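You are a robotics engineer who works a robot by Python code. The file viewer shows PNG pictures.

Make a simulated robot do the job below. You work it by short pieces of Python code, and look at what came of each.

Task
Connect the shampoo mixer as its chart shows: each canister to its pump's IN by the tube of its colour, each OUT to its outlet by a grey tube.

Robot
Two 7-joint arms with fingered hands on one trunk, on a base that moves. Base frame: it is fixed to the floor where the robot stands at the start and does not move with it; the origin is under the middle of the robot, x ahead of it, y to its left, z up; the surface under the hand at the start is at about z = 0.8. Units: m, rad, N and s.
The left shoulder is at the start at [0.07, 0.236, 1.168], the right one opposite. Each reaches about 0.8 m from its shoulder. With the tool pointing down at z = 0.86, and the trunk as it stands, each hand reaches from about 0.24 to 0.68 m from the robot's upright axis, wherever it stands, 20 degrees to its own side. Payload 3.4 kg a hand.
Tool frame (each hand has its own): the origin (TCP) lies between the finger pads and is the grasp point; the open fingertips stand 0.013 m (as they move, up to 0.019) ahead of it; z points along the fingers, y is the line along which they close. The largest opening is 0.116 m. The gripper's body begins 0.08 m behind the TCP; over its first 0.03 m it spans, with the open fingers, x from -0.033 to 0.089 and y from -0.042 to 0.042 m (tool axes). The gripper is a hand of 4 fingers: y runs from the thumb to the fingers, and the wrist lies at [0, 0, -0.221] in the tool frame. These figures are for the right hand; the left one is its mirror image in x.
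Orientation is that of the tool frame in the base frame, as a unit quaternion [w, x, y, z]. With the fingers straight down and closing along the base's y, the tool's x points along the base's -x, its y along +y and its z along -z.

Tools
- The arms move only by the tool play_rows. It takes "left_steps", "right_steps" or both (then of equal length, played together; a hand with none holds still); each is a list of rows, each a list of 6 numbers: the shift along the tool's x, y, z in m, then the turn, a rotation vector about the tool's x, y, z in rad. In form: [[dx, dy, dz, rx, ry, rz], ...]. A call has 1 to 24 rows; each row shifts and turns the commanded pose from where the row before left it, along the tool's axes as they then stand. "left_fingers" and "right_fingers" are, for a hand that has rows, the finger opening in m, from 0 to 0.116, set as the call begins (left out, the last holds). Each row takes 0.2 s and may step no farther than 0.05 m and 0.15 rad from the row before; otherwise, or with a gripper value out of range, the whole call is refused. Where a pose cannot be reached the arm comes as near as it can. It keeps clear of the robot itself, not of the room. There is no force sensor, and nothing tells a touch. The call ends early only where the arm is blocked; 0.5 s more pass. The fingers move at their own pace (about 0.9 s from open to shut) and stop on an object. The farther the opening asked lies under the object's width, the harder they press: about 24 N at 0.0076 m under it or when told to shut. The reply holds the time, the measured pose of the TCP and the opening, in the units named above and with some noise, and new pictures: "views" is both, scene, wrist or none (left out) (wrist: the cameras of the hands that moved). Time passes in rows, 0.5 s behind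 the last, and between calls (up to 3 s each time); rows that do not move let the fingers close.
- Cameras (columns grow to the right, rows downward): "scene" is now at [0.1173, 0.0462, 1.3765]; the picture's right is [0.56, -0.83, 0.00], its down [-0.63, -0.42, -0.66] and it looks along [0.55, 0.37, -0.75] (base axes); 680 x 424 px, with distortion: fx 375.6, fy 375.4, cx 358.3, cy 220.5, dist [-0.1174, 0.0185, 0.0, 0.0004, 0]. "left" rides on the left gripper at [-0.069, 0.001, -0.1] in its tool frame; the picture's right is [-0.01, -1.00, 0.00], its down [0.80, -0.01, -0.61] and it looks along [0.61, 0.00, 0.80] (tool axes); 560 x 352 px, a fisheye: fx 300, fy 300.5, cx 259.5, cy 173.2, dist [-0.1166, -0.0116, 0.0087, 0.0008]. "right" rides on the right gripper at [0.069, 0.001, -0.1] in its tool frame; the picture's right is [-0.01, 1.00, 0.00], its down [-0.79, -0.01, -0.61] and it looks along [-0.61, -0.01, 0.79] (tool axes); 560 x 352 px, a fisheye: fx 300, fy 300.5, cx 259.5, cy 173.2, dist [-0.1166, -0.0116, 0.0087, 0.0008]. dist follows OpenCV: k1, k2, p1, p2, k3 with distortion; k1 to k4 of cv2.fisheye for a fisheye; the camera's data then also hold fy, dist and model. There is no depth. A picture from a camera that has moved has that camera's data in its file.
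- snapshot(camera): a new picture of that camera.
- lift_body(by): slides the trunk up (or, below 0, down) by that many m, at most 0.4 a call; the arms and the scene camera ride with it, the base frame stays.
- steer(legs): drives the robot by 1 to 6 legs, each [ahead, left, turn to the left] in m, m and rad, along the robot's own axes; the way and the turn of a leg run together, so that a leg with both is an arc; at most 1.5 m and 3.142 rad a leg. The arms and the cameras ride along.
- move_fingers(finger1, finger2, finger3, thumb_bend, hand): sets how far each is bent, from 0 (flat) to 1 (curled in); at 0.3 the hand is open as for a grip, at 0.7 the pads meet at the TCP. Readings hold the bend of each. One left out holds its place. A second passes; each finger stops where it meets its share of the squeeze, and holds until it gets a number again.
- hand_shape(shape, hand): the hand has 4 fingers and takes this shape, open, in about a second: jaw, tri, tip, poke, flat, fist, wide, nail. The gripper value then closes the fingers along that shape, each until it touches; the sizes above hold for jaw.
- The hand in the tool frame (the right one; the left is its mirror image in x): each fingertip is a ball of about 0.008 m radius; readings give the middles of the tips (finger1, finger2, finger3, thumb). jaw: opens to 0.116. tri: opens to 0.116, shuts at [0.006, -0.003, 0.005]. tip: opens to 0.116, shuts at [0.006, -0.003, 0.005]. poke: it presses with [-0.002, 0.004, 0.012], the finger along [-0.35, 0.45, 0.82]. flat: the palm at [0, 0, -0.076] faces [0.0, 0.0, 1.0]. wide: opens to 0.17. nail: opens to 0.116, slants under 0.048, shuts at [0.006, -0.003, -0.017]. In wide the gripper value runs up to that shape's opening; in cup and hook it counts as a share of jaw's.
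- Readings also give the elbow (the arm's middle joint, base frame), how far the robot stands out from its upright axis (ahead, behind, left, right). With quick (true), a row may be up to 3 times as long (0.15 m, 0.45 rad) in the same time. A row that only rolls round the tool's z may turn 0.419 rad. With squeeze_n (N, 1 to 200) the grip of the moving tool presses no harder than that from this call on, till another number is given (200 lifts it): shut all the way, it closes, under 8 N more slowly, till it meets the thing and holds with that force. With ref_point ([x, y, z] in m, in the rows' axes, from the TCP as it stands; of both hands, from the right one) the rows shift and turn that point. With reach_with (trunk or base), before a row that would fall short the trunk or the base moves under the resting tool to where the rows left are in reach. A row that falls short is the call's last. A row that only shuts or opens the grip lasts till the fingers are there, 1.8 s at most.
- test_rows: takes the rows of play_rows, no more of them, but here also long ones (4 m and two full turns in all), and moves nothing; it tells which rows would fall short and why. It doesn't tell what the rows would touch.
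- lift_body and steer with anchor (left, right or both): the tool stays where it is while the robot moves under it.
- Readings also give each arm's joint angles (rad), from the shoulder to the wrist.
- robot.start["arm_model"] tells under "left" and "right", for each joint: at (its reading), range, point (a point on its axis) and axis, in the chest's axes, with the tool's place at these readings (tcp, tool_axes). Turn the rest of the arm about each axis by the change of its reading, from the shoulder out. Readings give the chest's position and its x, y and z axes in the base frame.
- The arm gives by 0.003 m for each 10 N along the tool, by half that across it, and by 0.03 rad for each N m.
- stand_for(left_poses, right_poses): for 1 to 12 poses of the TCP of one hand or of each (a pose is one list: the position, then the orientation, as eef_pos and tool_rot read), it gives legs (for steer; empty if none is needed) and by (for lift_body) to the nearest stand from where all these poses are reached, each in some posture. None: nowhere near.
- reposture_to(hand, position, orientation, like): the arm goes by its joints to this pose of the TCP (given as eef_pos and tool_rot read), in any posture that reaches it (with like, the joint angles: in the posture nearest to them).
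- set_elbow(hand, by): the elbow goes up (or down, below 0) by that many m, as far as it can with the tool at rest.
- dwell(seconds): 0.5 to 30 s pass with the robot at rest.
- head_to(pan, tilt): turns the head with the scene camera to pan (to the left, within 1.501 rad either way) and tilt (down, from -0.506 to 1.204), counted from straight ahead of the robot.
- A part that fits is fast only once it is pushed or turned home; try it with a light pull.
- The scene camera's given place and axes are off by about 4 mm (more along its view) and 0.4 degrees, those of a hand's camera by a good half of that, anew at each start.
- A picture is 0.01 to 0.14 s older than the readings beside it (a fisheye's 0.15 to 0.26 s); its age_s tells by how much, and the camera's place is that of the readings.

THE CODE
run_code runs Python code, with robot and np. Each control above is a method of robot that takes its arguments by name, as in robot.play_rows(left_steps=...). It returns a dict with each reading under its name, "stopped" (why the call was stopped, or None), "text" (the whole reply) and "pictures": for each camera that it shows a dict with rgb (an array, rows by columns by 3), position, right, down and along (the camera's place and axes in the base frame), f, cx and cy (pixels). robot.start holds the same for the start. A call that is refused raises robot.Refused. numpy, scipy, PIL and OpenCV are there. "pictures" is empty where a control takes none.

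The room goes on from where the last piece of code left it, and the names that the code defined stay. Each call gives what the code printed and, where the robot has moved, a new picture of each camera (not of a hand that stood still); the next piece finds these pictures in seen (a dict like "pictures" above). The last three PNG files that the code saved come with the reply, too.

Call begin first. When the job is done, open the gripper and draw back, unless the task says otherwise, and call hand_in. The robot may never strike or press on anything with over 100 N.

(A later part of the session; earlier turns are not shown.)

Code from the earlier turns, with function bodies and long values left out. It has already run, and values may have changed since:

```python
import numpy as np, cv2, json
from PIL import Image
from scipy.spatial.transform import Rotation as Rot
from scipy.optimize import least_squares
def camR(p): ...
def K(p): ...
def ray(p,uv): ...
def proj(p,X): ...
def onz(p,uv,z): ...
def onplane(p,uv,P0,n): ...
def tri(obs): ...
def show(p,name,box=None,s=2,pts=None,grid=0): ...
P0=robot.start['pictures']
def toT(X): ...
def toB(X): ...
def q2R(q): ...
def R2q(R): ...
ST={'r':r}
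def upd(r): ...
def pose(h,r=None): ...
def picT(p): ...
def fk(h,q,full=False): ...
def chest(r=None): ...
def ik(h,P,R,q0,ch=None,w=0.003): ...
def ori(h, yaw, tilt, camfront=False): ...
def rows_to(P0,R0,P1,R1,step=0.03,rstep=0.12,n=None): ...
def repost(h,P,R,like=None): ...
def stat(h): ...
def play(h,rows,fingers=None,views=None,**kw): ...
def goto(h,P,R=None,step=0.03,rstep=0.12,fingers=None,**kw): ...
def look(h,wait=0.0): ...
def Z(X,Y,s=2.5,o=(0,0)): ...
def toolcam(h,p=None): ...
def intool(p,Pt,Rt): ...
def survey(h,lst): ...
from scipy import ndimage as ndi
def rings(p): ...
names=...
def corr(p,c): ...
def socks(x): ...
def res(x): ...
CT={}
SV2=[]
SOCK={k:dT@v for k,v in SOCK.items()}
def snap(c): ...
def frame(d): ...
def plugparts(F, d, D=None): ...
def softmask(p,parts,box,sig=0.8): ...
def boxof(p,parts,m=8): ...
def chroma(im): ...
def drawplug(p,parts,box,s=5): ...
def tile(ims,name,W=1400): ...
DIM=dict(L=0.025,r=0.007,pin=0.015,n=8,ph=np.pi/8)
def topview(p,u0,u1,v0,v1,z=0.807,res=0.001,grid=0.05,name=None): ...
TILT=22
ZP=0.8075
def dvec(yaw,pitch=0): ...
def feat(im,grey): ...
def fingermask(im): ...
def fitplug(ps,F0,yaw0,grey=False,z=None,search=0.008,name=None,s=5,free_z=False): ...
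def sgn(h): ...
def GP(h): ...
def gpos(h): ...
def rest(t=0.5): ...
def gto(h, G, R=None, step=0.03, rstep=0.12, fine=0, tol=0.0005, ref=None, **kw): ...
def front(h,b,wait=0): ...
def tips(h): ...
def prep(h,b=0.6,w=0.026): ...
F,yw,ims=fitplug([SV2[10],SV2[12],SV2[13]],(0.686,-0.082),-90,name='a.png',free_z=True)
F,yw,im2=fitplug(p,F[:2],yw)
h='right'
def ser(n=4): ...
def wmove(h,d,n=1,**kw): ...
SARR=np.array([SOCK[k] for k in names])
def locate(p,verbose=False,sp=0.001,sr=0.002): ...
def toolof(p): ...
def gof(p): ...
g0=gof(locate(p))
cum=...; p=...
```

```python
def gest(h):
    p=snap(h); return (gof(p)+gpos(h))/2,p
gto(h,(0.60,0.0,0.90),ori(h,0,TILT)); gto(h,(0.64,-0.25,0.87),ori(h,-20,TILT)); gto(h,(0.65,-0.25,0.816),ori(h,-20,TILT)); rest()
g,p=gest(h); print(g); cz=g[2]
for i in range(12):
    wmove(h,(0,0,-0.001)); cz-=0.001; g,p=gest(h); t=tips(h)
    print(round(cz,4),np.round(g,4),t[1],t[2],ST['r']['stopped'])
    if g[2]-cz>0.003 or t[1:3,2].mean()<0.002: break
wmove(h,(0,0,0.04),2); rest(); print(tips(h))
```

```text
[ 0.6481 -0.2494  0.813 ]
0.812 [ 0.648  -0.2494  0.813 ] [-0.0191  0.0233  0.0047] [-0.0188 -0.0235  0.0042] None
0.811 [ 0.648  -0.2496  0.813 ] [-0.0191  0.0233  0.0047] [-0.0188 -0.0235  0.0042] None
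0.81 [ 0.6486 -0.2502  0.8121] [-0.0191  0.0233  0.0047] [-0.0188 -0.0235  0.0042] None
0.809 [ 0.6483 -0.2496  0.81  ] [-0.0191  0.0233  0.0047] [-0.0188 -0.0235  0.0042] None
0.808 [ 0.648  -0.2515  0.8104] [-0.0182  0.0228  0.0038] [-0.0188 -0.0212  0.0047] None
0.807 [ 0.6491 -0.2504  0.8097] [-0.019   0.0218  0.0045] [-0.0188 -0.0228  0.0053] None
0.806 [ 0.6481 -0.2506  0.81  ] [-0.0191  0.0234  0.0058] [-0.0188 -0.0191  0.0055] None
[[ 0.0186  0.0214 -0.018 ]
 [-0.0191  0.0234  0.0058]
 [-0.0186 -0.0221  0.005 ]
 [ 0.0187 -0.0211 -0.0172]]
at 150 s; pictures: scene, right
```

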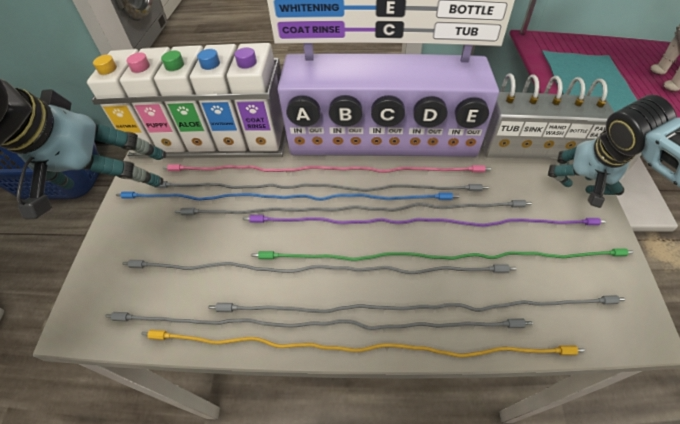

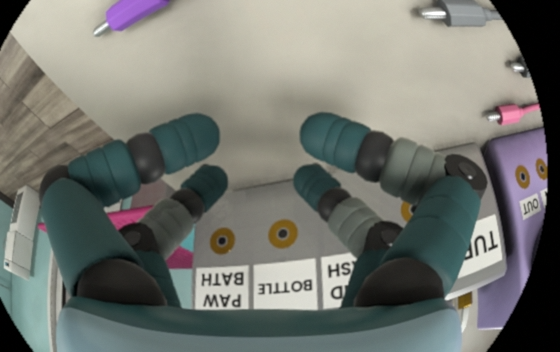

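```python
ZP=0.8084; ZG=0.8100; SG=0.015
front('right',0.61)
F,yw,ims=fitplug([SV2[10],SV2[12],SV2[13]],(0.640,-0.064),-90,grey=True); print(F,yw)
G=F-dvec(yw)*SG
gto(h,(0.62,-0.15,0.89),ori(h,-60,14)); gto(h,(G[0],G[1],0.84),ori(h,yw,14)); rest()
p=snap(h); F,yw,im2=fitplug(p,F[:2],yw,grey=True); print(F,yw,gof(p),gpos(h)); tile(ims+im2,'a.png')
```

```text
[ 0.6394 -0.0643  0.8084] -89.08998362676527
[ 0.6404 -0.0604  0.8084] -91.00202430661672 [ 0.6387 -0.0494  0.8405] [ 0.6404 -0.0489  0.8407]
at 155 s; pictures: scene, right, a.png
```

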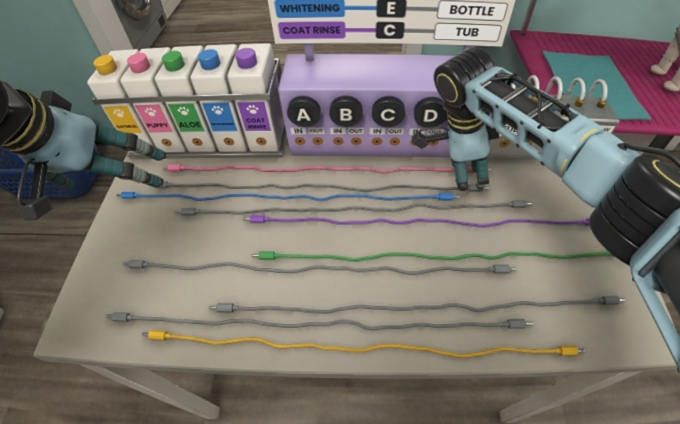

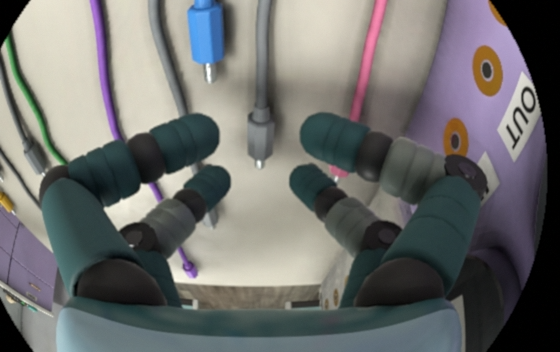

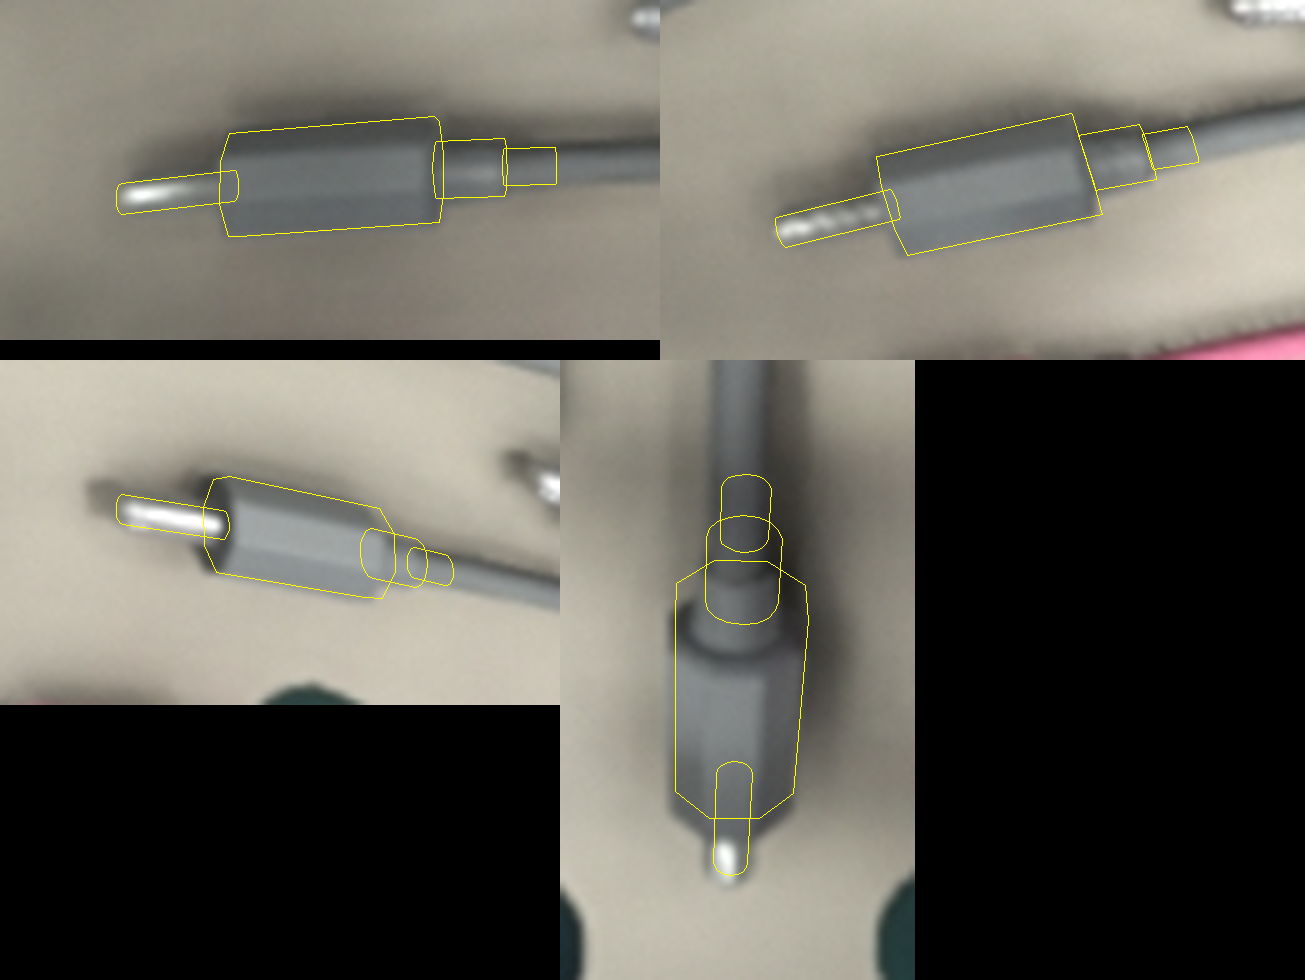

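```python
def score(im,inside,outside,gain=0.7):
    f=im.astype(float); bg=np.median(f[outside],0); fg=np.median(f[inside],0); b=bg/np.linalg.norm(bg)
    w=fg-(fg@b)*b; w/=w@fg
    return np.clip((f@w)/gain,-0.2,1)
def fitplug(ps,F0,yaw0,grey=False,z=None,name=None,s=5,free_z=False):
    if isinstance(ps,dict): ps=[ps]
    y=np.array([F0[0],F0[1],yaw0/1000.,z or ZP]); z0=y[3]
    pp=lambda y: plugparts([y[0],y[1],y[3] if free_z else z0],dvec(y[2]*1000))
    for it in range(4):
        data=[]
        for p in ps:
            b=boxof(p,pp(y),14 if it==0 else 7); im=p['rgb'][b[1]:b[3],b[0]:b[2]]; m,sd=softmask(p,pp(y)[:1],b)
            ok=~ndi.binary_dilation(fingermask(im),iterations=2)
            sc=score(im,(sd<-2)&ok,(sd>4)&ok)
            ok&=(softmask(p,pp(y)[3:],b)[1]>1.5)|(sd<0)
            data.append((p,b,sc,ok))
        sig=2.5 if it==0 else 1.0
        def f(y): return np.concatenate([((sc-softmask(p,pp(y)[:3],b,sig)[0])*ok).ravel() for p,b,sc,ok in data])
        y=least_squares(f,y,x_scale=[.001,.001,.003,.001],max_nfev=25).x
    F=np.array([y[0],y[1],y[3] if free_z else z0]); ims=[drawplug(p,pp(y),boxof(p,pp(y),16),s) for p in ps]
    ST['sc']=[cv2.resize(np.repeat((np.clip(d[2],0,1)*255).astype(np.uint8)[...,None],3,2),None,fx=s,fy=s) for d in data]
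    if name: tile(ims,name)
    return F,y[2]*1000,ims
F,yw,im2=fitplug(p,F[:2],yw,grey=True); print(F,yw); tile(im2+ST['sc'],'a.png')
```

```text
[ 0.6397 -0.0639  0.8084] -90.90193571447873
at 155 s; pictures: a.png
```

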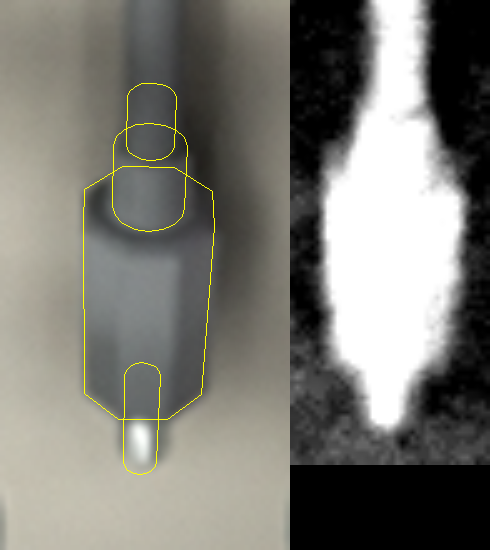

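```python
def descend(h,p,F,yw,sg=None,z=None):
    G=F-dvec(yw)*(sg or SG); g=gof(p); d=G-g; gz=(g[2]+gpos(h)[2])/2
    wmove(h,(d[0],d[1],ZG+0.012-gz),2); g,p=gest(h)
    wmove(h,(0,0,-0.008),2); g,p=gest(h); t0=tips(h)
    wmove(h,(0,0,(z or ZG)-g[2]),2); g,p=gest(h); print('at',g,'target',G,'tips moved',np.abs(tips(h)-t0).max(1)); return p
p1=descend(h,p,F,yw)
front(h,0.75,1.0); print(tips(h),ST['r']['right_bend'],ST['r']['right_gripper_width']); p2=snap(h)
wmove(h,(0,0,0.03),4); rest(); p3=snap(h); print(tips(h))
B=(200,110,320,240); tile([show(q,None,B,3.8) for q in (p1,p2,p3)],'a.png')
```

```text
at [ 0.6403 -0.0479  0.8098] target [ 0.6399 -0.0489  0.8084] tips moved [0. 0. 0. 0.]
[[ 0.0186  0.0214 -0.018 ]
 [-0.019   0.0153  0.0039]
 [-0.0193 -0.0106  0.0022]
 [ 0.0192 -0.0207 -0.0183]] [0.66, 0.65, 0.7, 0.48] 0.0265
[[ 0.0186  0.0214 -0.018 ]
 [-0.02    0.014   0.0023]
 [-0.0189 -0.0092  0.0027]
 [ 0.0191 -0.0212 -0.0187]]
at 162 s; pictures: scene, right, a.png
```

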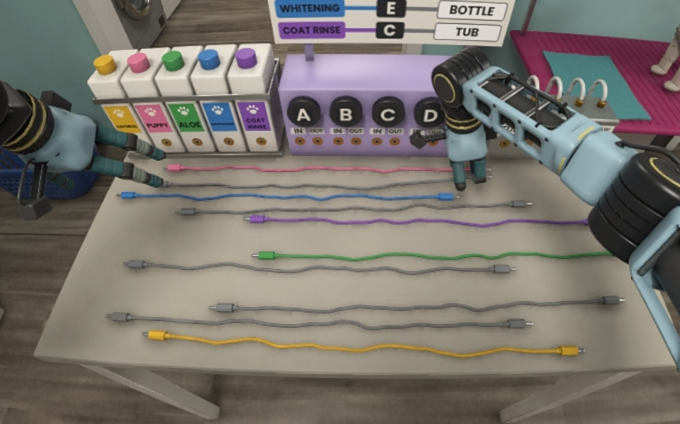

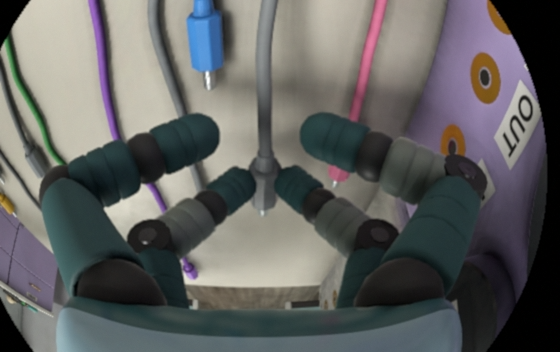

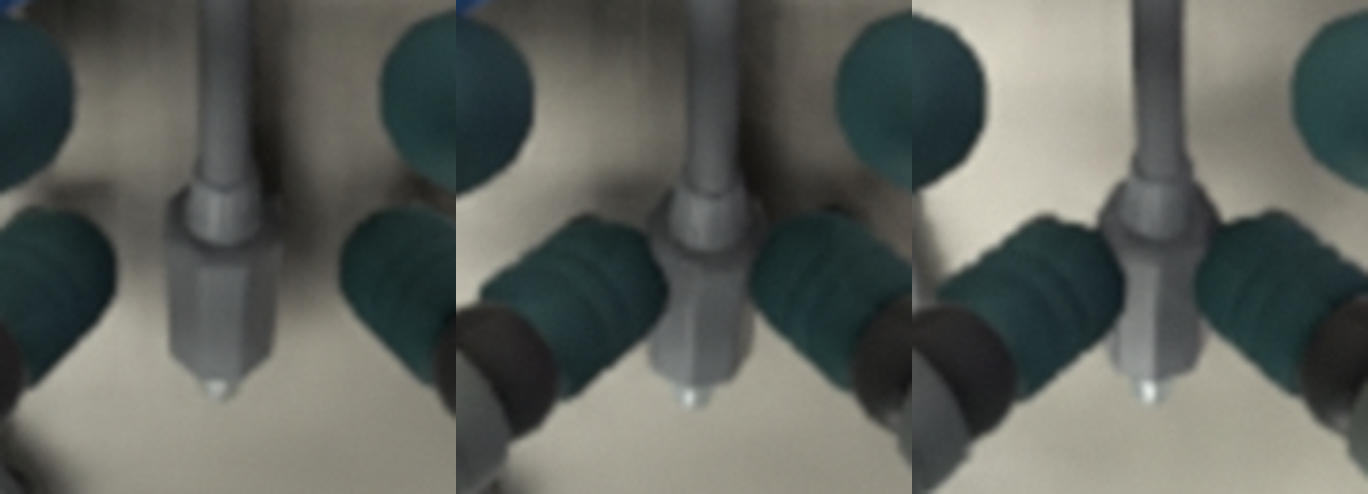

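```python
upd(robot.hand_shape(shape='wide',hand='left'))
gto('left',(0.47,0.2,0.97),ori('left',-20,30),step=0.04)
gto('left',(0.49,0.02,0.865),ori('left',-25,35),step=0.03); rest(); stat('left')
pl=snap('left'); pr=snap('right')
c=proj(pl,gpos('right'))[0]; show(pl,'a.png',(c[0]-70,c[1]-50,c[0]+70,c[1]+50),8,grid=10)
```

```text
left P [0.4747 0.0308 0.859 ] z [ 0.5212 -0.2436 -0.818 ] x [ 0.7397 -0.3491  0.5753] w 0.17 q [1.035, 0.035, -1.504, 1.689, 0.478, -1.419, -0.407] t 168.4
at 168 s; pictures: scene, left, a.png
```

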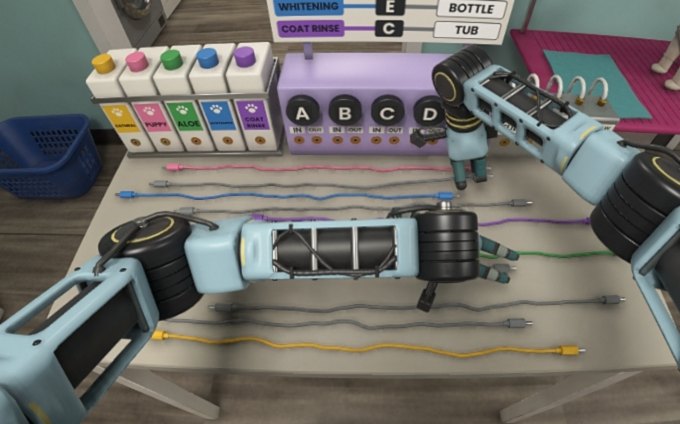

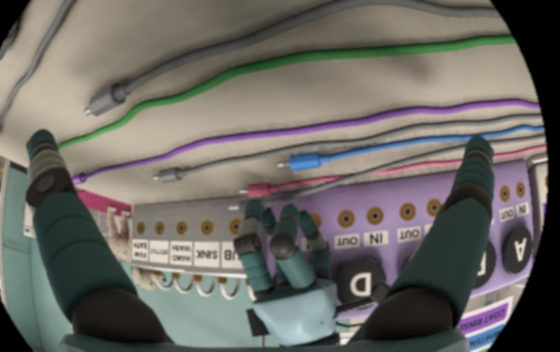

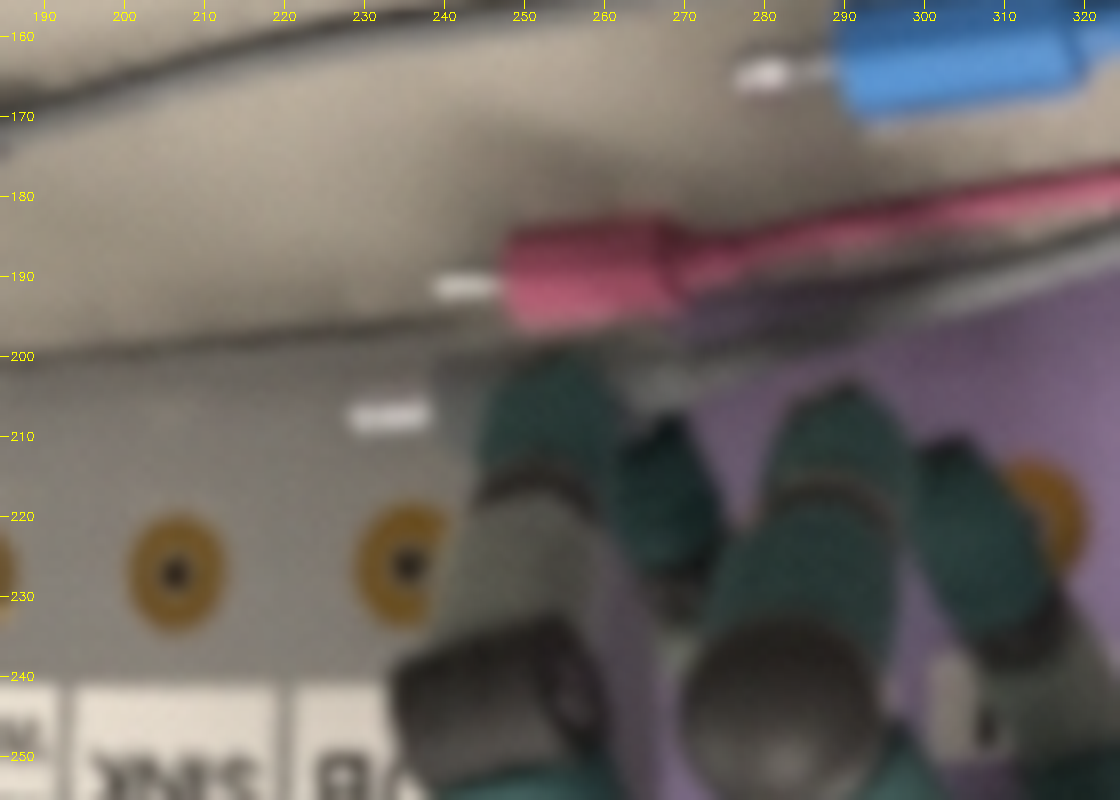

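```python
def handcam(p):
    q=dict(p); c,C=CT[p['hand']]; q['position']=c; q['right'],q['down'],q['along']=C.T; return q
def gframe(h,tilt=None):
    # plug frame (fwd,left,up) in tool coordinates
    return ori(h,0,TILT if tilt is None else tilt).T
def inhand_parts(h,y,tilt=None,sg=None):
    A=gframe(h,tilt); d=A@dvec(y[3],y[4]); C=GP(h)+A@y[:3]; F=C+d*(sg or SG); return plugparts(F,d),F,d
def fithand(p,sg=None,tilt=None,y0=None,s=6,mask=None):
    h=p['hand']; q=handcam(p); y=np.array([0,0,-0.002,0,0.]) if y0 is None else np.array(y0,float)
    pp=lambda y: inhand_parts(h,y,tilt,sg)[0]; sc_=np.array([1,1,1,1000,1000.])
    for it in range(4):
        b=boxof(q,pp(y),12 if it==0 else 7); im=p['rgb'][b[1]:b[3],b[0]:b[2]]; m,sd=softmask(q,pp(y)[:1],b); sda=softmask(q,pp(y),b)[1]
        ok=~ndi.binary_dilation(fingermask(im),iterations=2)
        sc=score(im,(sd<-2)&ok,(sda>4)&ok); ok&=(softmask(q,pp(y)[3:],b)[1]>1.5)|(sd<0)
        sig=2.5 if it==0 else 1.0
        f=lambda x: np.r_[((sc-softmask(q,pp(x*sc_)[:3],b,sig)[0])*ok).ravel(),x[0]/0.0002]
        y=least_squares(f,y/sc_,x_scale=[.001,.001,.001,.003,.003],max_nfev=25).x*sc_
    parts,F,d=inhand_parts(h,y,tilt,sg)
    return y,F+d*DIM['pin'],d,drawplug(q,parts,(215,130,305,240),s)
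y,tipT,dT_,im=fithand(pr,sg=0.016,tilt=14); print(y)
P,R=toolof(pr); print('tip own',P+R@tipT,'dir',R@dT_,'pinch',gof(pr))
X,e=tri([(pl,(228.5,207.7)),(pr,(262.5,214))]); print(X,e)
tile([im,drawplug(pl,plugparts(P+R@(tipT-dT_*.015),R@dT_),(210,170,320,240),7)],'a.png')
```

```text
[-0.      0.0028 -0.0044 -3.0313 37.5532]
tip own [ 0.6408 -0.0729  0.8547] dir [-0.0268 -0.7903  0.6122] pinch [ 0.6388 -0.0485  0.8401]
[ 0.6417 -0.0799  0.8392] [array([ 0.2, -0.3]), array([-0.1,  0.6])]
at 168 s; pictures: a.png
```

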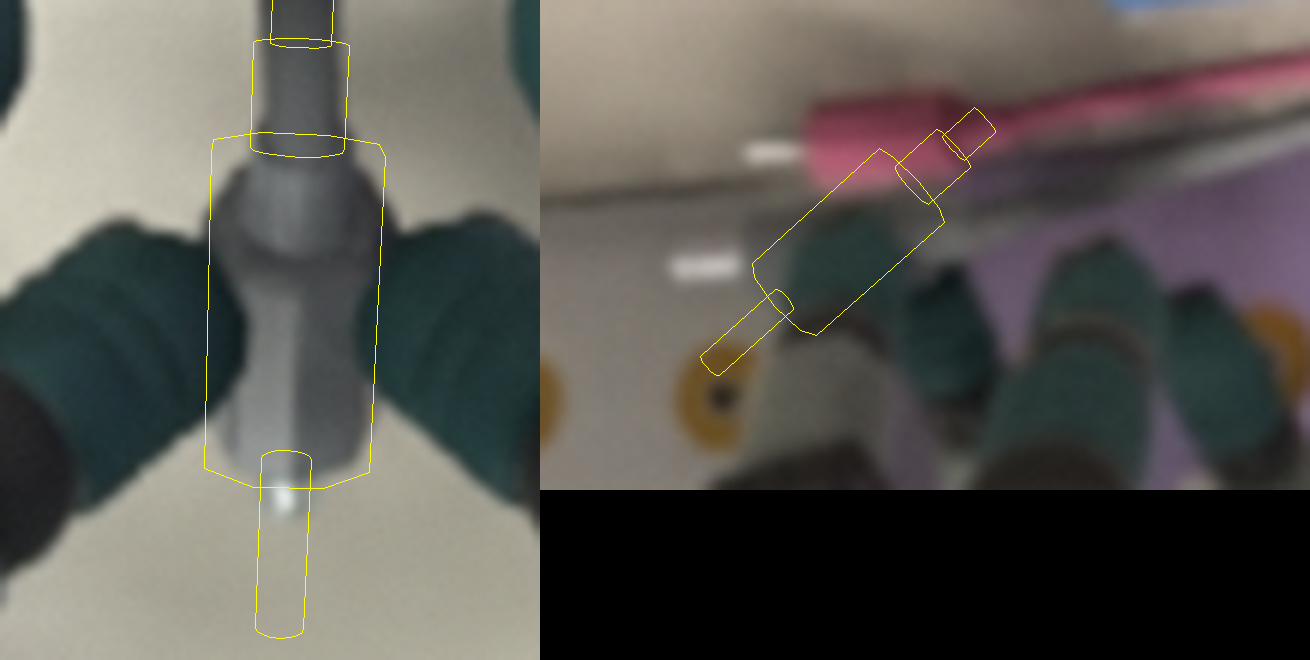

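```python
from scipy.spatial import ConvexHull
DIMC=dict(L=0.025,r=0.0067,pin=0.0145,n=28,ph=0.)
def sdf(q,pt,uv):
    eq=ConvexHull(proj(q,pt)).equations; return (uv@eq[:,:2].T+eq[:,2]).max(1)
def silh(q,pt,step=1.5):
    uv=proj(q,pt); hl=ConvexHull(uv); P=uv[hl.vertices]; out=[]; c=P.mean(0)
    seg=np.roll(P,-1,0)-P; Ls=np.linalg.norm(seg,axis=1); cum=np.r_[0,np.cumsum(Ls)]
    for s in np.arange(0,cum[-1],step):
        i=np.searchsorted(cum,s,side='right')-1; t=(s-cum[i])/Ls[i]; n=np.array([seg[i,1],-seg[i,0]])/Ls[i]
        a,b=hl.vertices[i],hl.vertices[(i+1)%len(P)]; x=P[i]+t*seg[i]
        if n@(x-c)<0: n=-n
        out.append((a,b,t,x,n))
    return out
def edgefit(views,pp,y,prior,scale,rng=(5,4,3,2.5,2),occl=True):
    # views: list of (cam, rgb); pp(y)->parts (body, collar, tube, pin)
    y=np.array(y,float); scale=np.array(scale,float)
    pre=[(q,cv2.GaussianBlur(im,(0,0),0.6).astype(np.float32),ndi.binary_dilation(fingermask(im),iterations=2)) for q,im in views]
    for rg in rng:
        data=[]; parts=pp(y)
        for q,f,fm in pre:
            S=silh(q,parts[0]); uv=np.array([s[3] for s in S]); N=np.array([s[4] for s in S])
            ok=np.ones(len(S),bool)
            for k in (1,2,3): ok&=sdf(q,parts[k],uv)>1.5
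            ts=np.arange(-rg-1,rg+1.01,0.25); X=uv[:,None]+N[:,None]*ts[None,:,None]
            I=cv2.remap(f,X[...,0].astype(np.float32),X[...,1].astype(np.float32),cv2.INTER_LINEAR)
            g=np.linalg.norm(I[:,8:]-I[:,:-8],axis=2); tt=ts[4:-4]
            if occl:
                Y=uv[:,None]+N[:,None]*np.array([-1,0,1.5])[None,:,None]
                ok&=~(cv2.remap(fm.astype(np.uint8),Y[...,0].astype(np.float32),Y[...,1].astype(np.float32),cv2.INTER_NEAREST).any(1))
            j=np.argmax(g*np.exp(-tt**2/(2*rg**2)),1); 
            for i in range(len(S)):
                while 0<j[i]<len(tt)-1 and max(g[i,j[i]-1],g[i,j[i]+1])>g[i,j[i]]: j[i]+=1 if g[i,j[i]+1]>g[i,j[i]-1] else -1
            gm=g[np.arange(len(S)),j]; ok&=(j>0)&(j<len(tt)-1)&(gm>10)
            idx=np.nonzero(ok)[0]
            data.append((q,np.array([S[i][0] for i in idx],int),np.array([S[i][1] for i in idx],int),np.array([S[i][2] for i in idx]),uv[idx]+N[idx]*tt[j[idx],None],N[idx],np.minimum(gm[idx]/30,1)))
        def f_(x):
            parts=pp(x*scale); out=[]
            for q,a,b,t,E,N,w in data:
                if len(a)==0: continue
                uv=proj(q,parts[0]); m=uv[a]*(1-t[:,None])+uv[b]*t[:,None]; out.append(((m-E)*N).sum(1)*w/0.7)
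            r=np.concatenate(out); r=np.sign(r)*np.sqrt(2*(np.sqrt(1+r*r)-1))
            return np.r_[r,prior(x*scale)]
        s=least_squares(f_,y/scale,max_nfev=15); y=s.x*scale
    return y,[d[4] for d in data]
def inhand_parts(h,y,tilt=None,sg=None):
    A=gframe(h,tilt); d=A@dvec(y[3],y[4]); C=GP(h)+A@y[:3]; F=C+d*(sg or SG); return plugparts(F,d,DIMC),F,d
def fithand(p,sg=None,tilt=None,y0=None,s=6):
    h=p['hand']; q=handcam(p); t=tips(h); lat=(gframe(h,tilt).T@(t[1:3].mean(0)-GP(h)))[1]
    y=np.array([0,lat,-0.001,0,0.]) if y0 is None else np.array(y0,float)
    pp=lambda y: inhand_parts(h,y,tilt,sg)[0]
    y,E=edgefit([(q,p['rgb'])],pp,y,lambda y:[y[0]/0.0003,(y[2]+0.001)/0.002,y[3]/8,y[4]/6],[.001,.001,.001,2,2])
    parts,F,d=inhand_parts(h,y,tilt,sg); box=(215,135,305,235); a=drawplug(q,parts,box,s)
    for e in E[0]: cv2.circle(a,tuple(int(v) for v in (e-box[:2]+.5)*s),2,(255,0,0),-1)
    return y,F+d*DIMC['pin'],d,a
y,tipT,dT_,im=fithand(pr,sg=0.016,tilt=14); print(y)
P,R=toolof(pr); print('tip own',P+R@tipT,'dir',R@dT_,'pinch',gof(pr))
tile([im,drawplug(pl,plugparts(P+R@(tipT-dT_*.0145),R@dT_),(210,170,320,240),7)],'a.png')
```

```text
[-0.      0.003  -0.001  -1.7603  0.1892]
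tip own [ 0.6414 -0.0789  0.8393] dir [-0.0113 -0.9999  0.0067] pinch [ 0.6388 -0.0485  0.8401]
at 168 s; pictures: a.png
```

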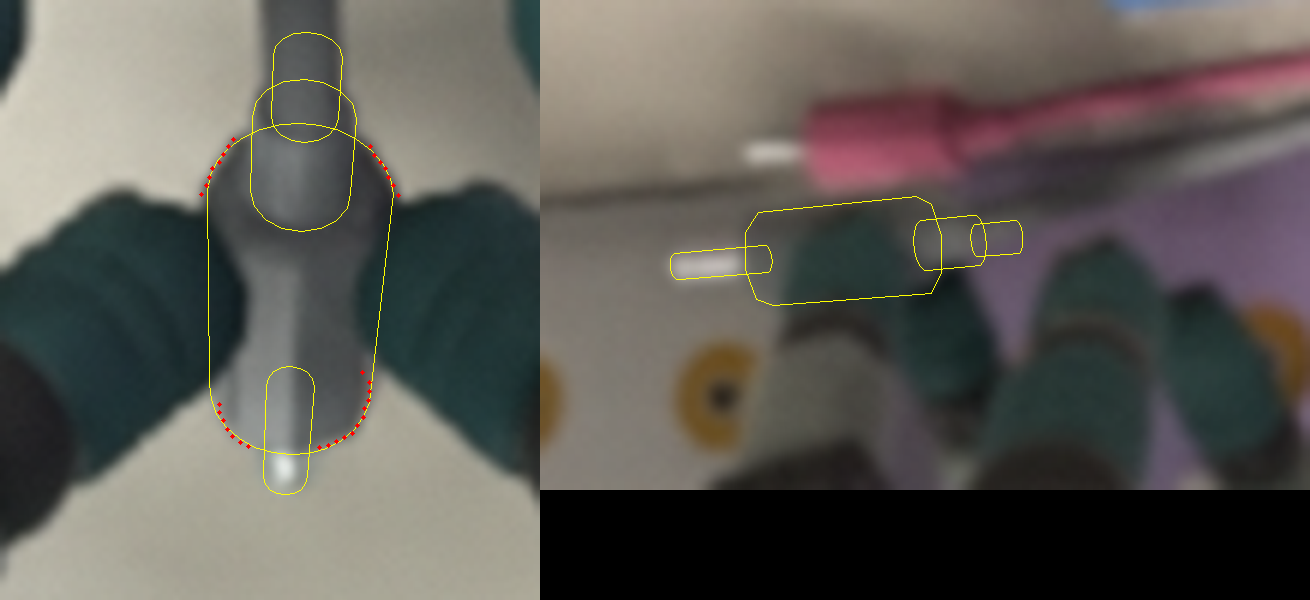

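```python
gto('left',(0.47,0.10,0.95),ori('left',-20,30),step=0.04); gto('left',(0.48,0.50,1.0),ori('left',0,TILT),step=0.045)
def Q(h): return ST['r'][h+'_joint angles']
def reach(h,G,R,du=0,dv=0,dz=0):
    c,C=chest(); q,e,el=ik(h,np.array(G)-R@GP(h),R,Q(h),(c+[du,dv,dz],C)); return np.round(q,2),round(e,4),np.round(el,2)
for du in (0,0.04,0.06):
    print(du,reach('right',(0.715,-0.312,0.846),ori('right',0,14),du),reach('right',(0.715,0.2986,0.846),ori('right',0,22),du))
    print(du,reach('left',(0.715,0.65,0.846),ori('left',0,22),du),reach('left',(0.715,0.028,0.846),ori('left',0,22),du))
```

```text
0 (array([ 1.32,  0.54, -1.1 ,  0.21,  1.28, -1.18, -1.92]), np.float64(0.0088), array([ 0.36, -0.19,  1.11])) (array([ 1.33, -0.38, -1.56,  0.4 ,  1.08, -1.07, -0.66]), np.float64(0.0471), array([0.35, 0.06, 1.11]))
0 (array([ 1.23,  0.58, -0.98,  0.36,  1.22, -1.08, -1.91]), np.float64(0.0014), array([0.33, 0.54, 1.1 ])) (array([ 1.32, -0.38, -1.56,  0.45,  1.06, -1.06, -0.65]), np.float64(0.0572), array([0.34, 0.28, 1.11]))
0.04 (array([ 1.17,  0.86, -1.14,  0.79,  1.33, -1.23, -1.67]), np.float64(0.0002), array([ 0.34, -0.26,  1.1 ])) (array([ 1.32, -0.38, -1.56,  0.48,  1.05, -1.14, -0.59]), np.float64(0.0231), array([0.39, 0.06, 1.1 ]))
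0.04 (array([ 1.04,  0.87, -0.96,  0.9 ,  1.23, -1.12, -1.66]), np.float64(0.0002), array([0.31, 0.6 , 1.08])) (array([ 1.31, -0.38, -1.56,  0.53,  1.03, -1.13, -0.57]), np.float64(0.0335), array([0.38, 0.28, 1.1 ]))
0.06 (array([ 1.13,  0.97, -1.16,  0.97,  1.35, -1.22, -1.59]), np.float64(0.0001), array([ 0.34, -0.28,  1.1 ])) (array([ 1.31, -0.38, -1.56,  0.52,  1.03, -1.18, -0.54]), np.float64(0.012), array([0.4 , 0.06, 1.1 ]))
0.06 (array([ 0.97,  0.97, -0.94,  1.06,  1.24, -1.12, -1.6 ]), np.float64(0.0002), array([0.31, 0.62, 1.08])) (array([ 1.31, -0.38, -1.56,  0.58,  1.01, -1.17, -0.53]), np.float64(0.0224), array([0.4 , 0.28, 1.1 ]))
at 173 s; pictures: scene, left
```

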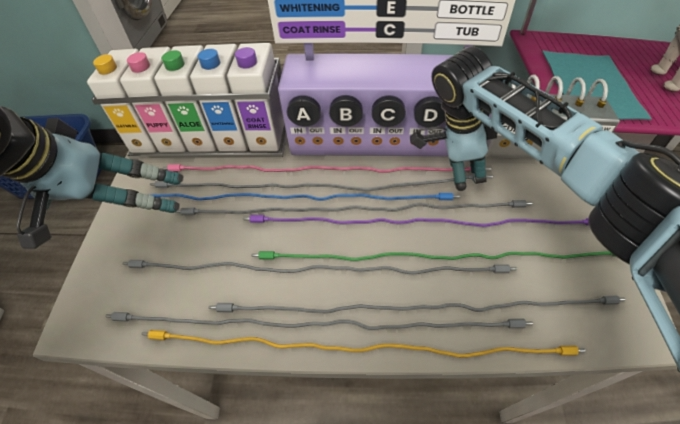

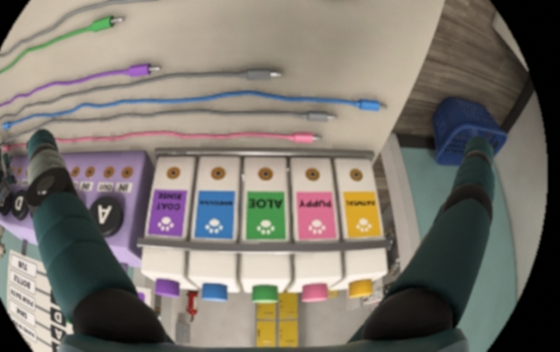

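```python
L0=P0['left'] if isinstance(P0,dict) else robot.start['pictures']['left']
for z in (0.15,0.25,0.35):
    print(z,'col foot',onz(L0,[Z(820,222),Z(930,228)],z)[:,:2].tolist(),'base',onz(L0,[Z(745,150),Z(990,110),Z(760,280)],z)[:,:2].tolist())
for z in (0.8,1.0): print(z,onz(L0,[Z(915,540),Z(1020,400)],z))
sc=snap('scene'); print('legs',onz(sc,[(218,418),(500,420)],0.0),onz(sc,[(95,368),(625,375)],0.75))
print(ST['r']['stands out'])
```

```text
0.15 col foot [[-0.10268196285460968, 0.07629446428043218], [-0.09488458322165477, -0.13947281947165824]] base [[0.025362395808095073, 0.2184579147653857], [0.16152749432460853, -0.23292920943609907], [-0.22436153049289365, 0.1768837720627604]]
0.25 col foot [[-0.06506138659674388, 0.10128876441332524], [-0.05790381820797991, -0.09677381073516367]] base [[0.05247633723682282, 0.2317870429539977], [0.17746845647078002, -0.1825616694807285], [-0.17675658009551165, 0.19362425191319446]]
0.35 col foot [[-0.02744081033887813, 0.12628306454621835], [-0.020923053194305097, -0.05407480199866915]] base [[0.07959027866555057, 0.2451161711426097], [0.19340941861695146, -0.13219412952535814], [-0.12915162969812977, 0.2103647317636285]]
0.8 [[-0.2315  0.0694  0.8   ]
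 [-0.032  -0.0071  0.8   ]]
1.0 [[-0.0249  0.179   1.    ]
 [ 0.1044  0.1293  1.    ]]
legs [[ 0.3071  0.6434  0.    ]
 [ 0.3212 -0.3063  0.    ]] [[ 0.2876  0.612   0.75  ]
 [ 0.2951 -0.2729  0.75  ]]
[0.674, 0.263, 0.576, 0.362]
at 173 s; pictures: none, as the robot has not moved
```

```python
r=upd(robot.steer(legs=[[0.08,0.0,-0.02]],anchor='right')); print(chest(),gpos('right'))
h='right'
gto(h,(0.64,-0.24,0.85),ori(h,-90,14),step=0.02)
gto(h,(0.655,-0.305,0.85),ori(h,0,14),step=0.02,rstep=0.1); rest(); stat(h)
p=snap(h); y,tipT,dT_,im=fithand(p,sg=0.016,tilt=14); print(y,tips(h).tolist()); q=locate(p,True); tile([im],'a.png')
```

```text
(array([0.1171, 0.1659, 1.165 ]), array([[ 1.    , -0.0012,  0.0017],
       [ 0.0012,  1.    ,  0.0007],
       [-0.0017, -0.0007,  1.    ]])) [ 0.6385 -0.0468  0.8404]
right P [ 0.6376 -0.304   0.8506] z [ 0.2412  0.0007 -0.9705] x [-0.9705  0.0006 -0.2412] w 0.0266 q [1.101, 1.278, -1.281, 1.45, 1.415, -1.154, -1.393] t 182.6
[ 0.      0.0033 -0.0007 -0.1492 -0.3363] [[0.0186, 0.0214, -0.018], [-0.0185, 0.0101, 0.0016], [-0.0191, -0.0051, 0.0004], [0.0191, -0.0212, -0.0187]]
rings ['Paw'] corr [-0.5 -1.4  0.2  1.  -0.4  0.1] res 0.02
at 183 s; pictures: scene, right, left, a.png
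```

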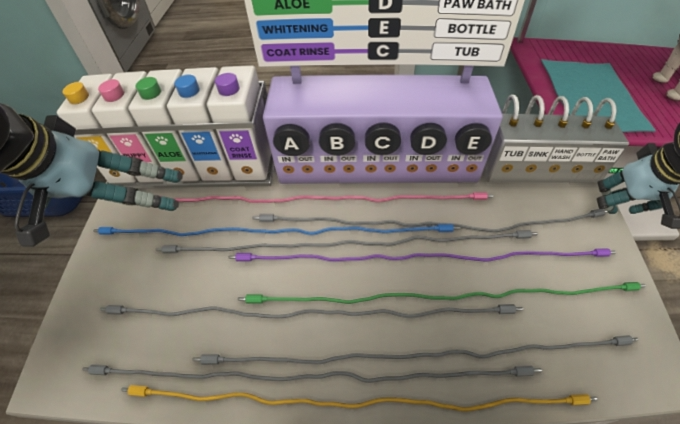

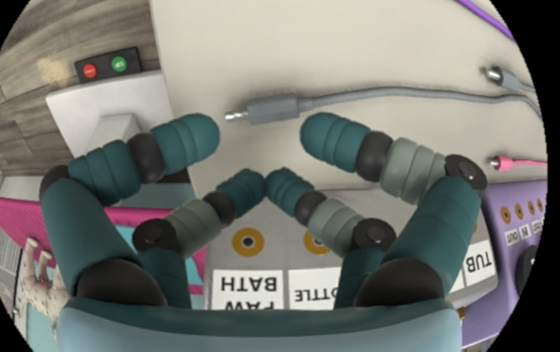

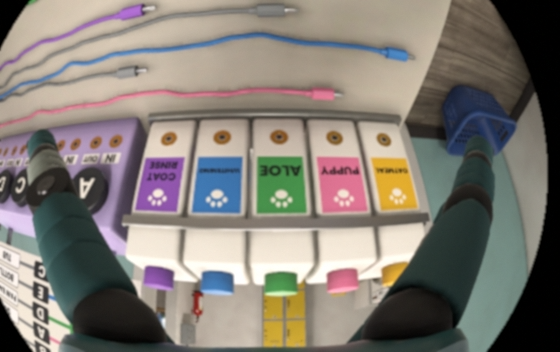

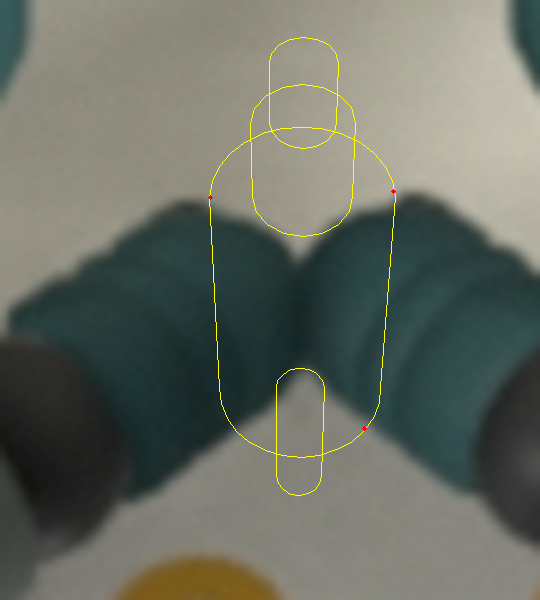

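```python
F,yw,ims=fitplug(p,onz(p,(250,113),ZP)[0][:2],-92,grey=True); print(F,yw)
front(h,0.61); 
G=F-dvec(yw)*SG; gto(h,(G[0],G[1]+0.005,0.845),ori(h,yw,14)); rest(); print(tips(h).tolist())
p=snap(h); F,yw,im2=fitplug(p,F[:2],yw,grey=True); print(F,yw); tile(ims+im2,'a.png')
```

```text
[ 0.6516 -0.3065  0.8084] -77.95446184531923
[[0.0186, 0.0214, -0.018], [-0.0185, 0.021, 0.0054], [-0.0194, -0.0211, 0.0051], [0.0191, -0.0212, -0.0187]]
[ 0.6503 -0.3065  0.8084] -78.27104722988499
at 187 s; pictures: scene, right, a.png
```

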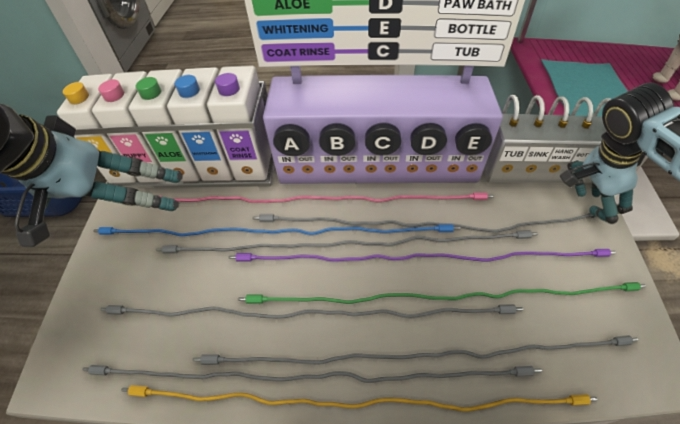

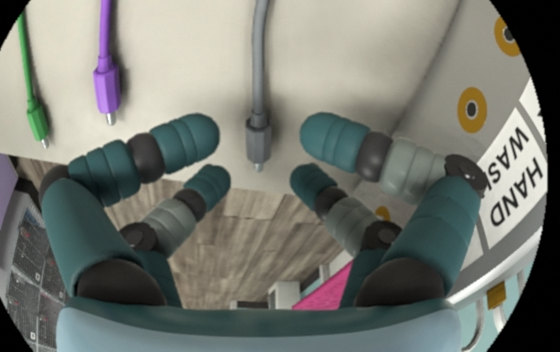

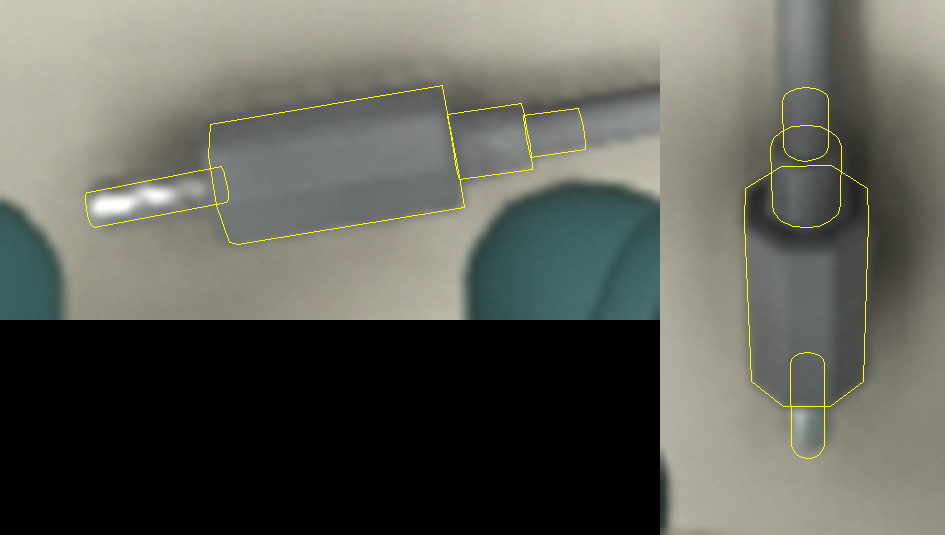

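```python
p1=descend(h,p,F,yw,z=0.809)
ims=[show(p1,None,(215,135,305,235),3.8)]
for b in (0.65,0.675,0.70):
    front(h,b,0.7); t=tips(h); g,p=gest(h); print(b,t[1],t[2],'sep',round(t[1,1]-t[2,1],4),ST['r']['right_bend'],g); ims.append(show(p,None,(215,135,305,235),3.8))
tile(ims,'a.png')
```

```text
at [ 0.6474 -0.2931  0.8105] target [ 0.6472 -0.2918  0.8084] tips moved [0. 0. 0. 0.]
0.65 [-0.0185  0.0122  0.0053] [-0.0193 -0.0138  0.0058] sep 0.026 [0.66, 0.67, 0.65, 0.48] [ 0.6471 -0.2931  0.8099]
0.675 [-0.0192  0.0168  0.0047] [-0.0191 -0.01    0.0051] sep 0.0268 [0.66, 0.64, 0.69, 0.48] [ 0.647  -0.2932  0.8096]
0.7 [-0.0186  0.0152  0.0059] [-0.0192 -0.0093  0.0048] sep 0.0245 [0.66, 0.64, 0.69, 0.48] [ 0.6479 -0.2915  0.8106]
at 196 s; pictures: scene, right, a.png
```

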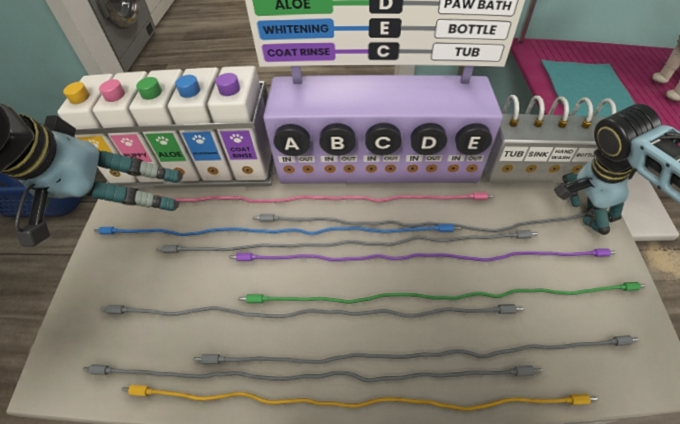

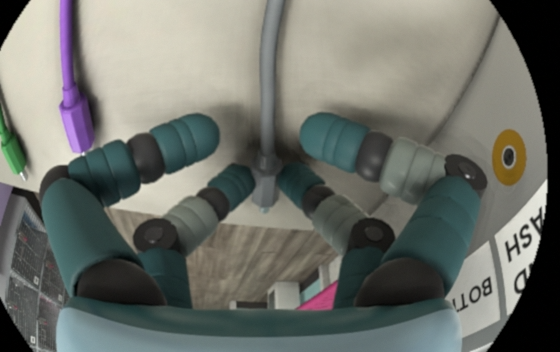

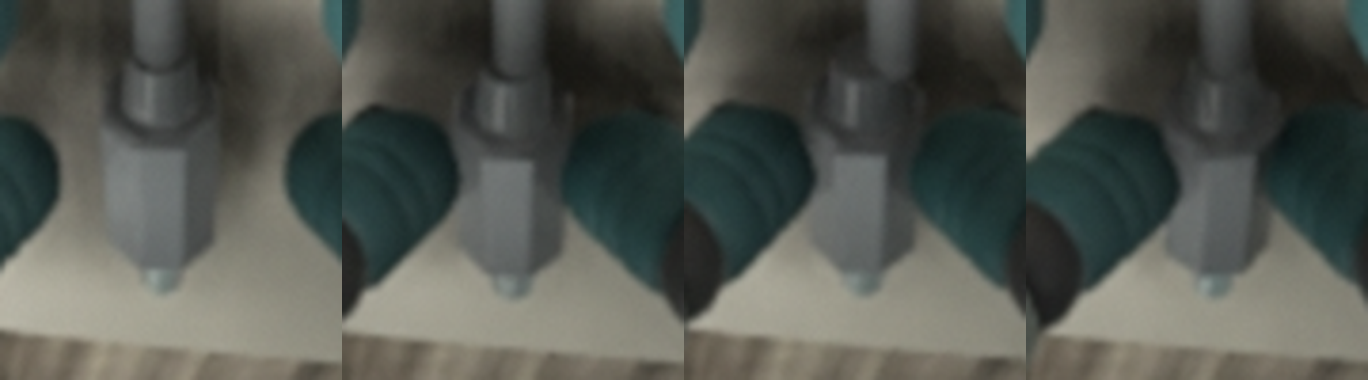

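```python
def chk(h,tilt=None,sg=None,s=3.8,pr=True):
    p=snap(h); t=tips(h); y,tipT,d,im=fithand(p,sg=sg,tilt=tilt,s=s)
    if pr: print('t',ST['r']['time'],'plug',np.round(y[:3]*1000,1),np.round(y[3:],1),'sep',round((t[1,1]-t[2,1])*1000,1),'tipz',np.round(t[1:3,2]*1000,1),'tipy',np.round(t[1:3,1]*1000,1))
    return p,y,tipT,d,im
ims=[]
wmove(h,(0,0,0.008),2); rest(); ims.append(chk(h,14,0.0145)[-1])
wmove(h,(0,0,0.015),2); rest(); ims.append(chk(h,14,0.0145)[-1])
rest(3); ims.append(chk(h,14,0.0145)[-1])
rest(3); ims.append(chk(h,14,0.0145)[-1])
tile(ims,'a.png')
```

```text
t 197.9 plug [-0.2  1.4 -5. ] [-6.9 10.5] sep 22.8 tipz [7.3 5.7] tipy [ 12.2 -10.6]
t 199.2 plug [0.  1.3 0.2] [ 0.5 -4.2] sep 16.5 tipz [6.4 5.6] tipy [ 8.9 -7.6]
t 202.2 plug [0.  1.9 1.4] [5.1 4.4] sep 16.5 tipz [6.4 5.6] tipy [ 8.9 -7.6]
t 205.2 plug [0.  1.9 1. ] [6.2 4.8] sep 16.5 tipz [6.4 5.6] tipy [ 8.9 -7.6]
at 205 s; pictures: scene, right, a.png
```

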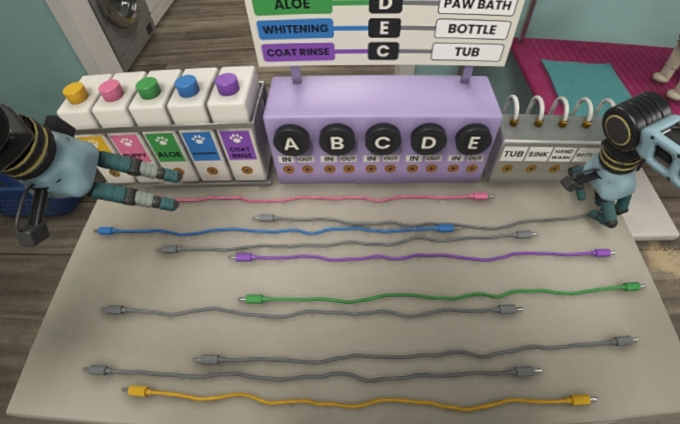

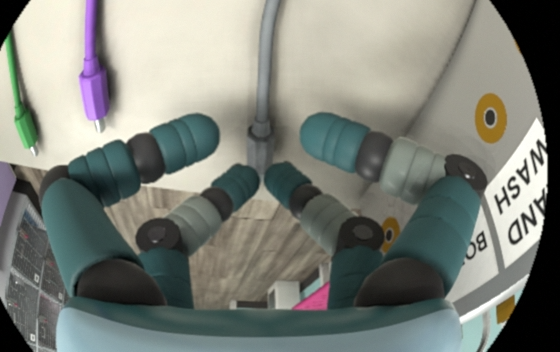

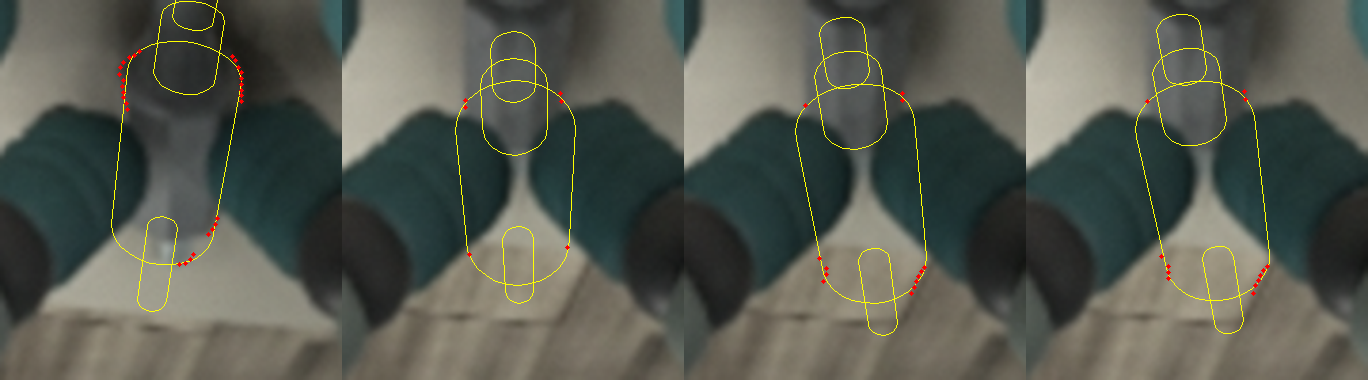

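```python
def balls(h,p,box,s=6,t=None,r=0.008):
    q=handcam(p); a=show(p,None,box,s); t=tips(h) if t is None else t
    sph=np.random.RandomState(0).randn(400,3); sph/=np.linalg.norm(sph,axis=1,keepdims=True)
    for c in t:
        uv=(proj(q,c+r*sph)-box[:2]+.5)*s; cv2.polylines(a,[np.round(cv2.convexHull(uv.astype(np.float32))).astype(np.int32)],True,(255,255,0),1)
    return a
wmove(h,(0,0,0.012),2); front(h,0.63,1.0); p=snap(h); a=balls(h,p,(150,95,370,235),5.5); print(tips(h))
Image.fromarray(a).save('a.png')
```

```text
[[ 0.0186  0.0214 -0.018 ]
 [-0.0189  0.0177  0.0046]
 [-0.0195 -0.0182  0.0048]
 [ 0.0191 -0.0212 -0.0187]]
at 208 s; pictures: scene, right, a.png
```

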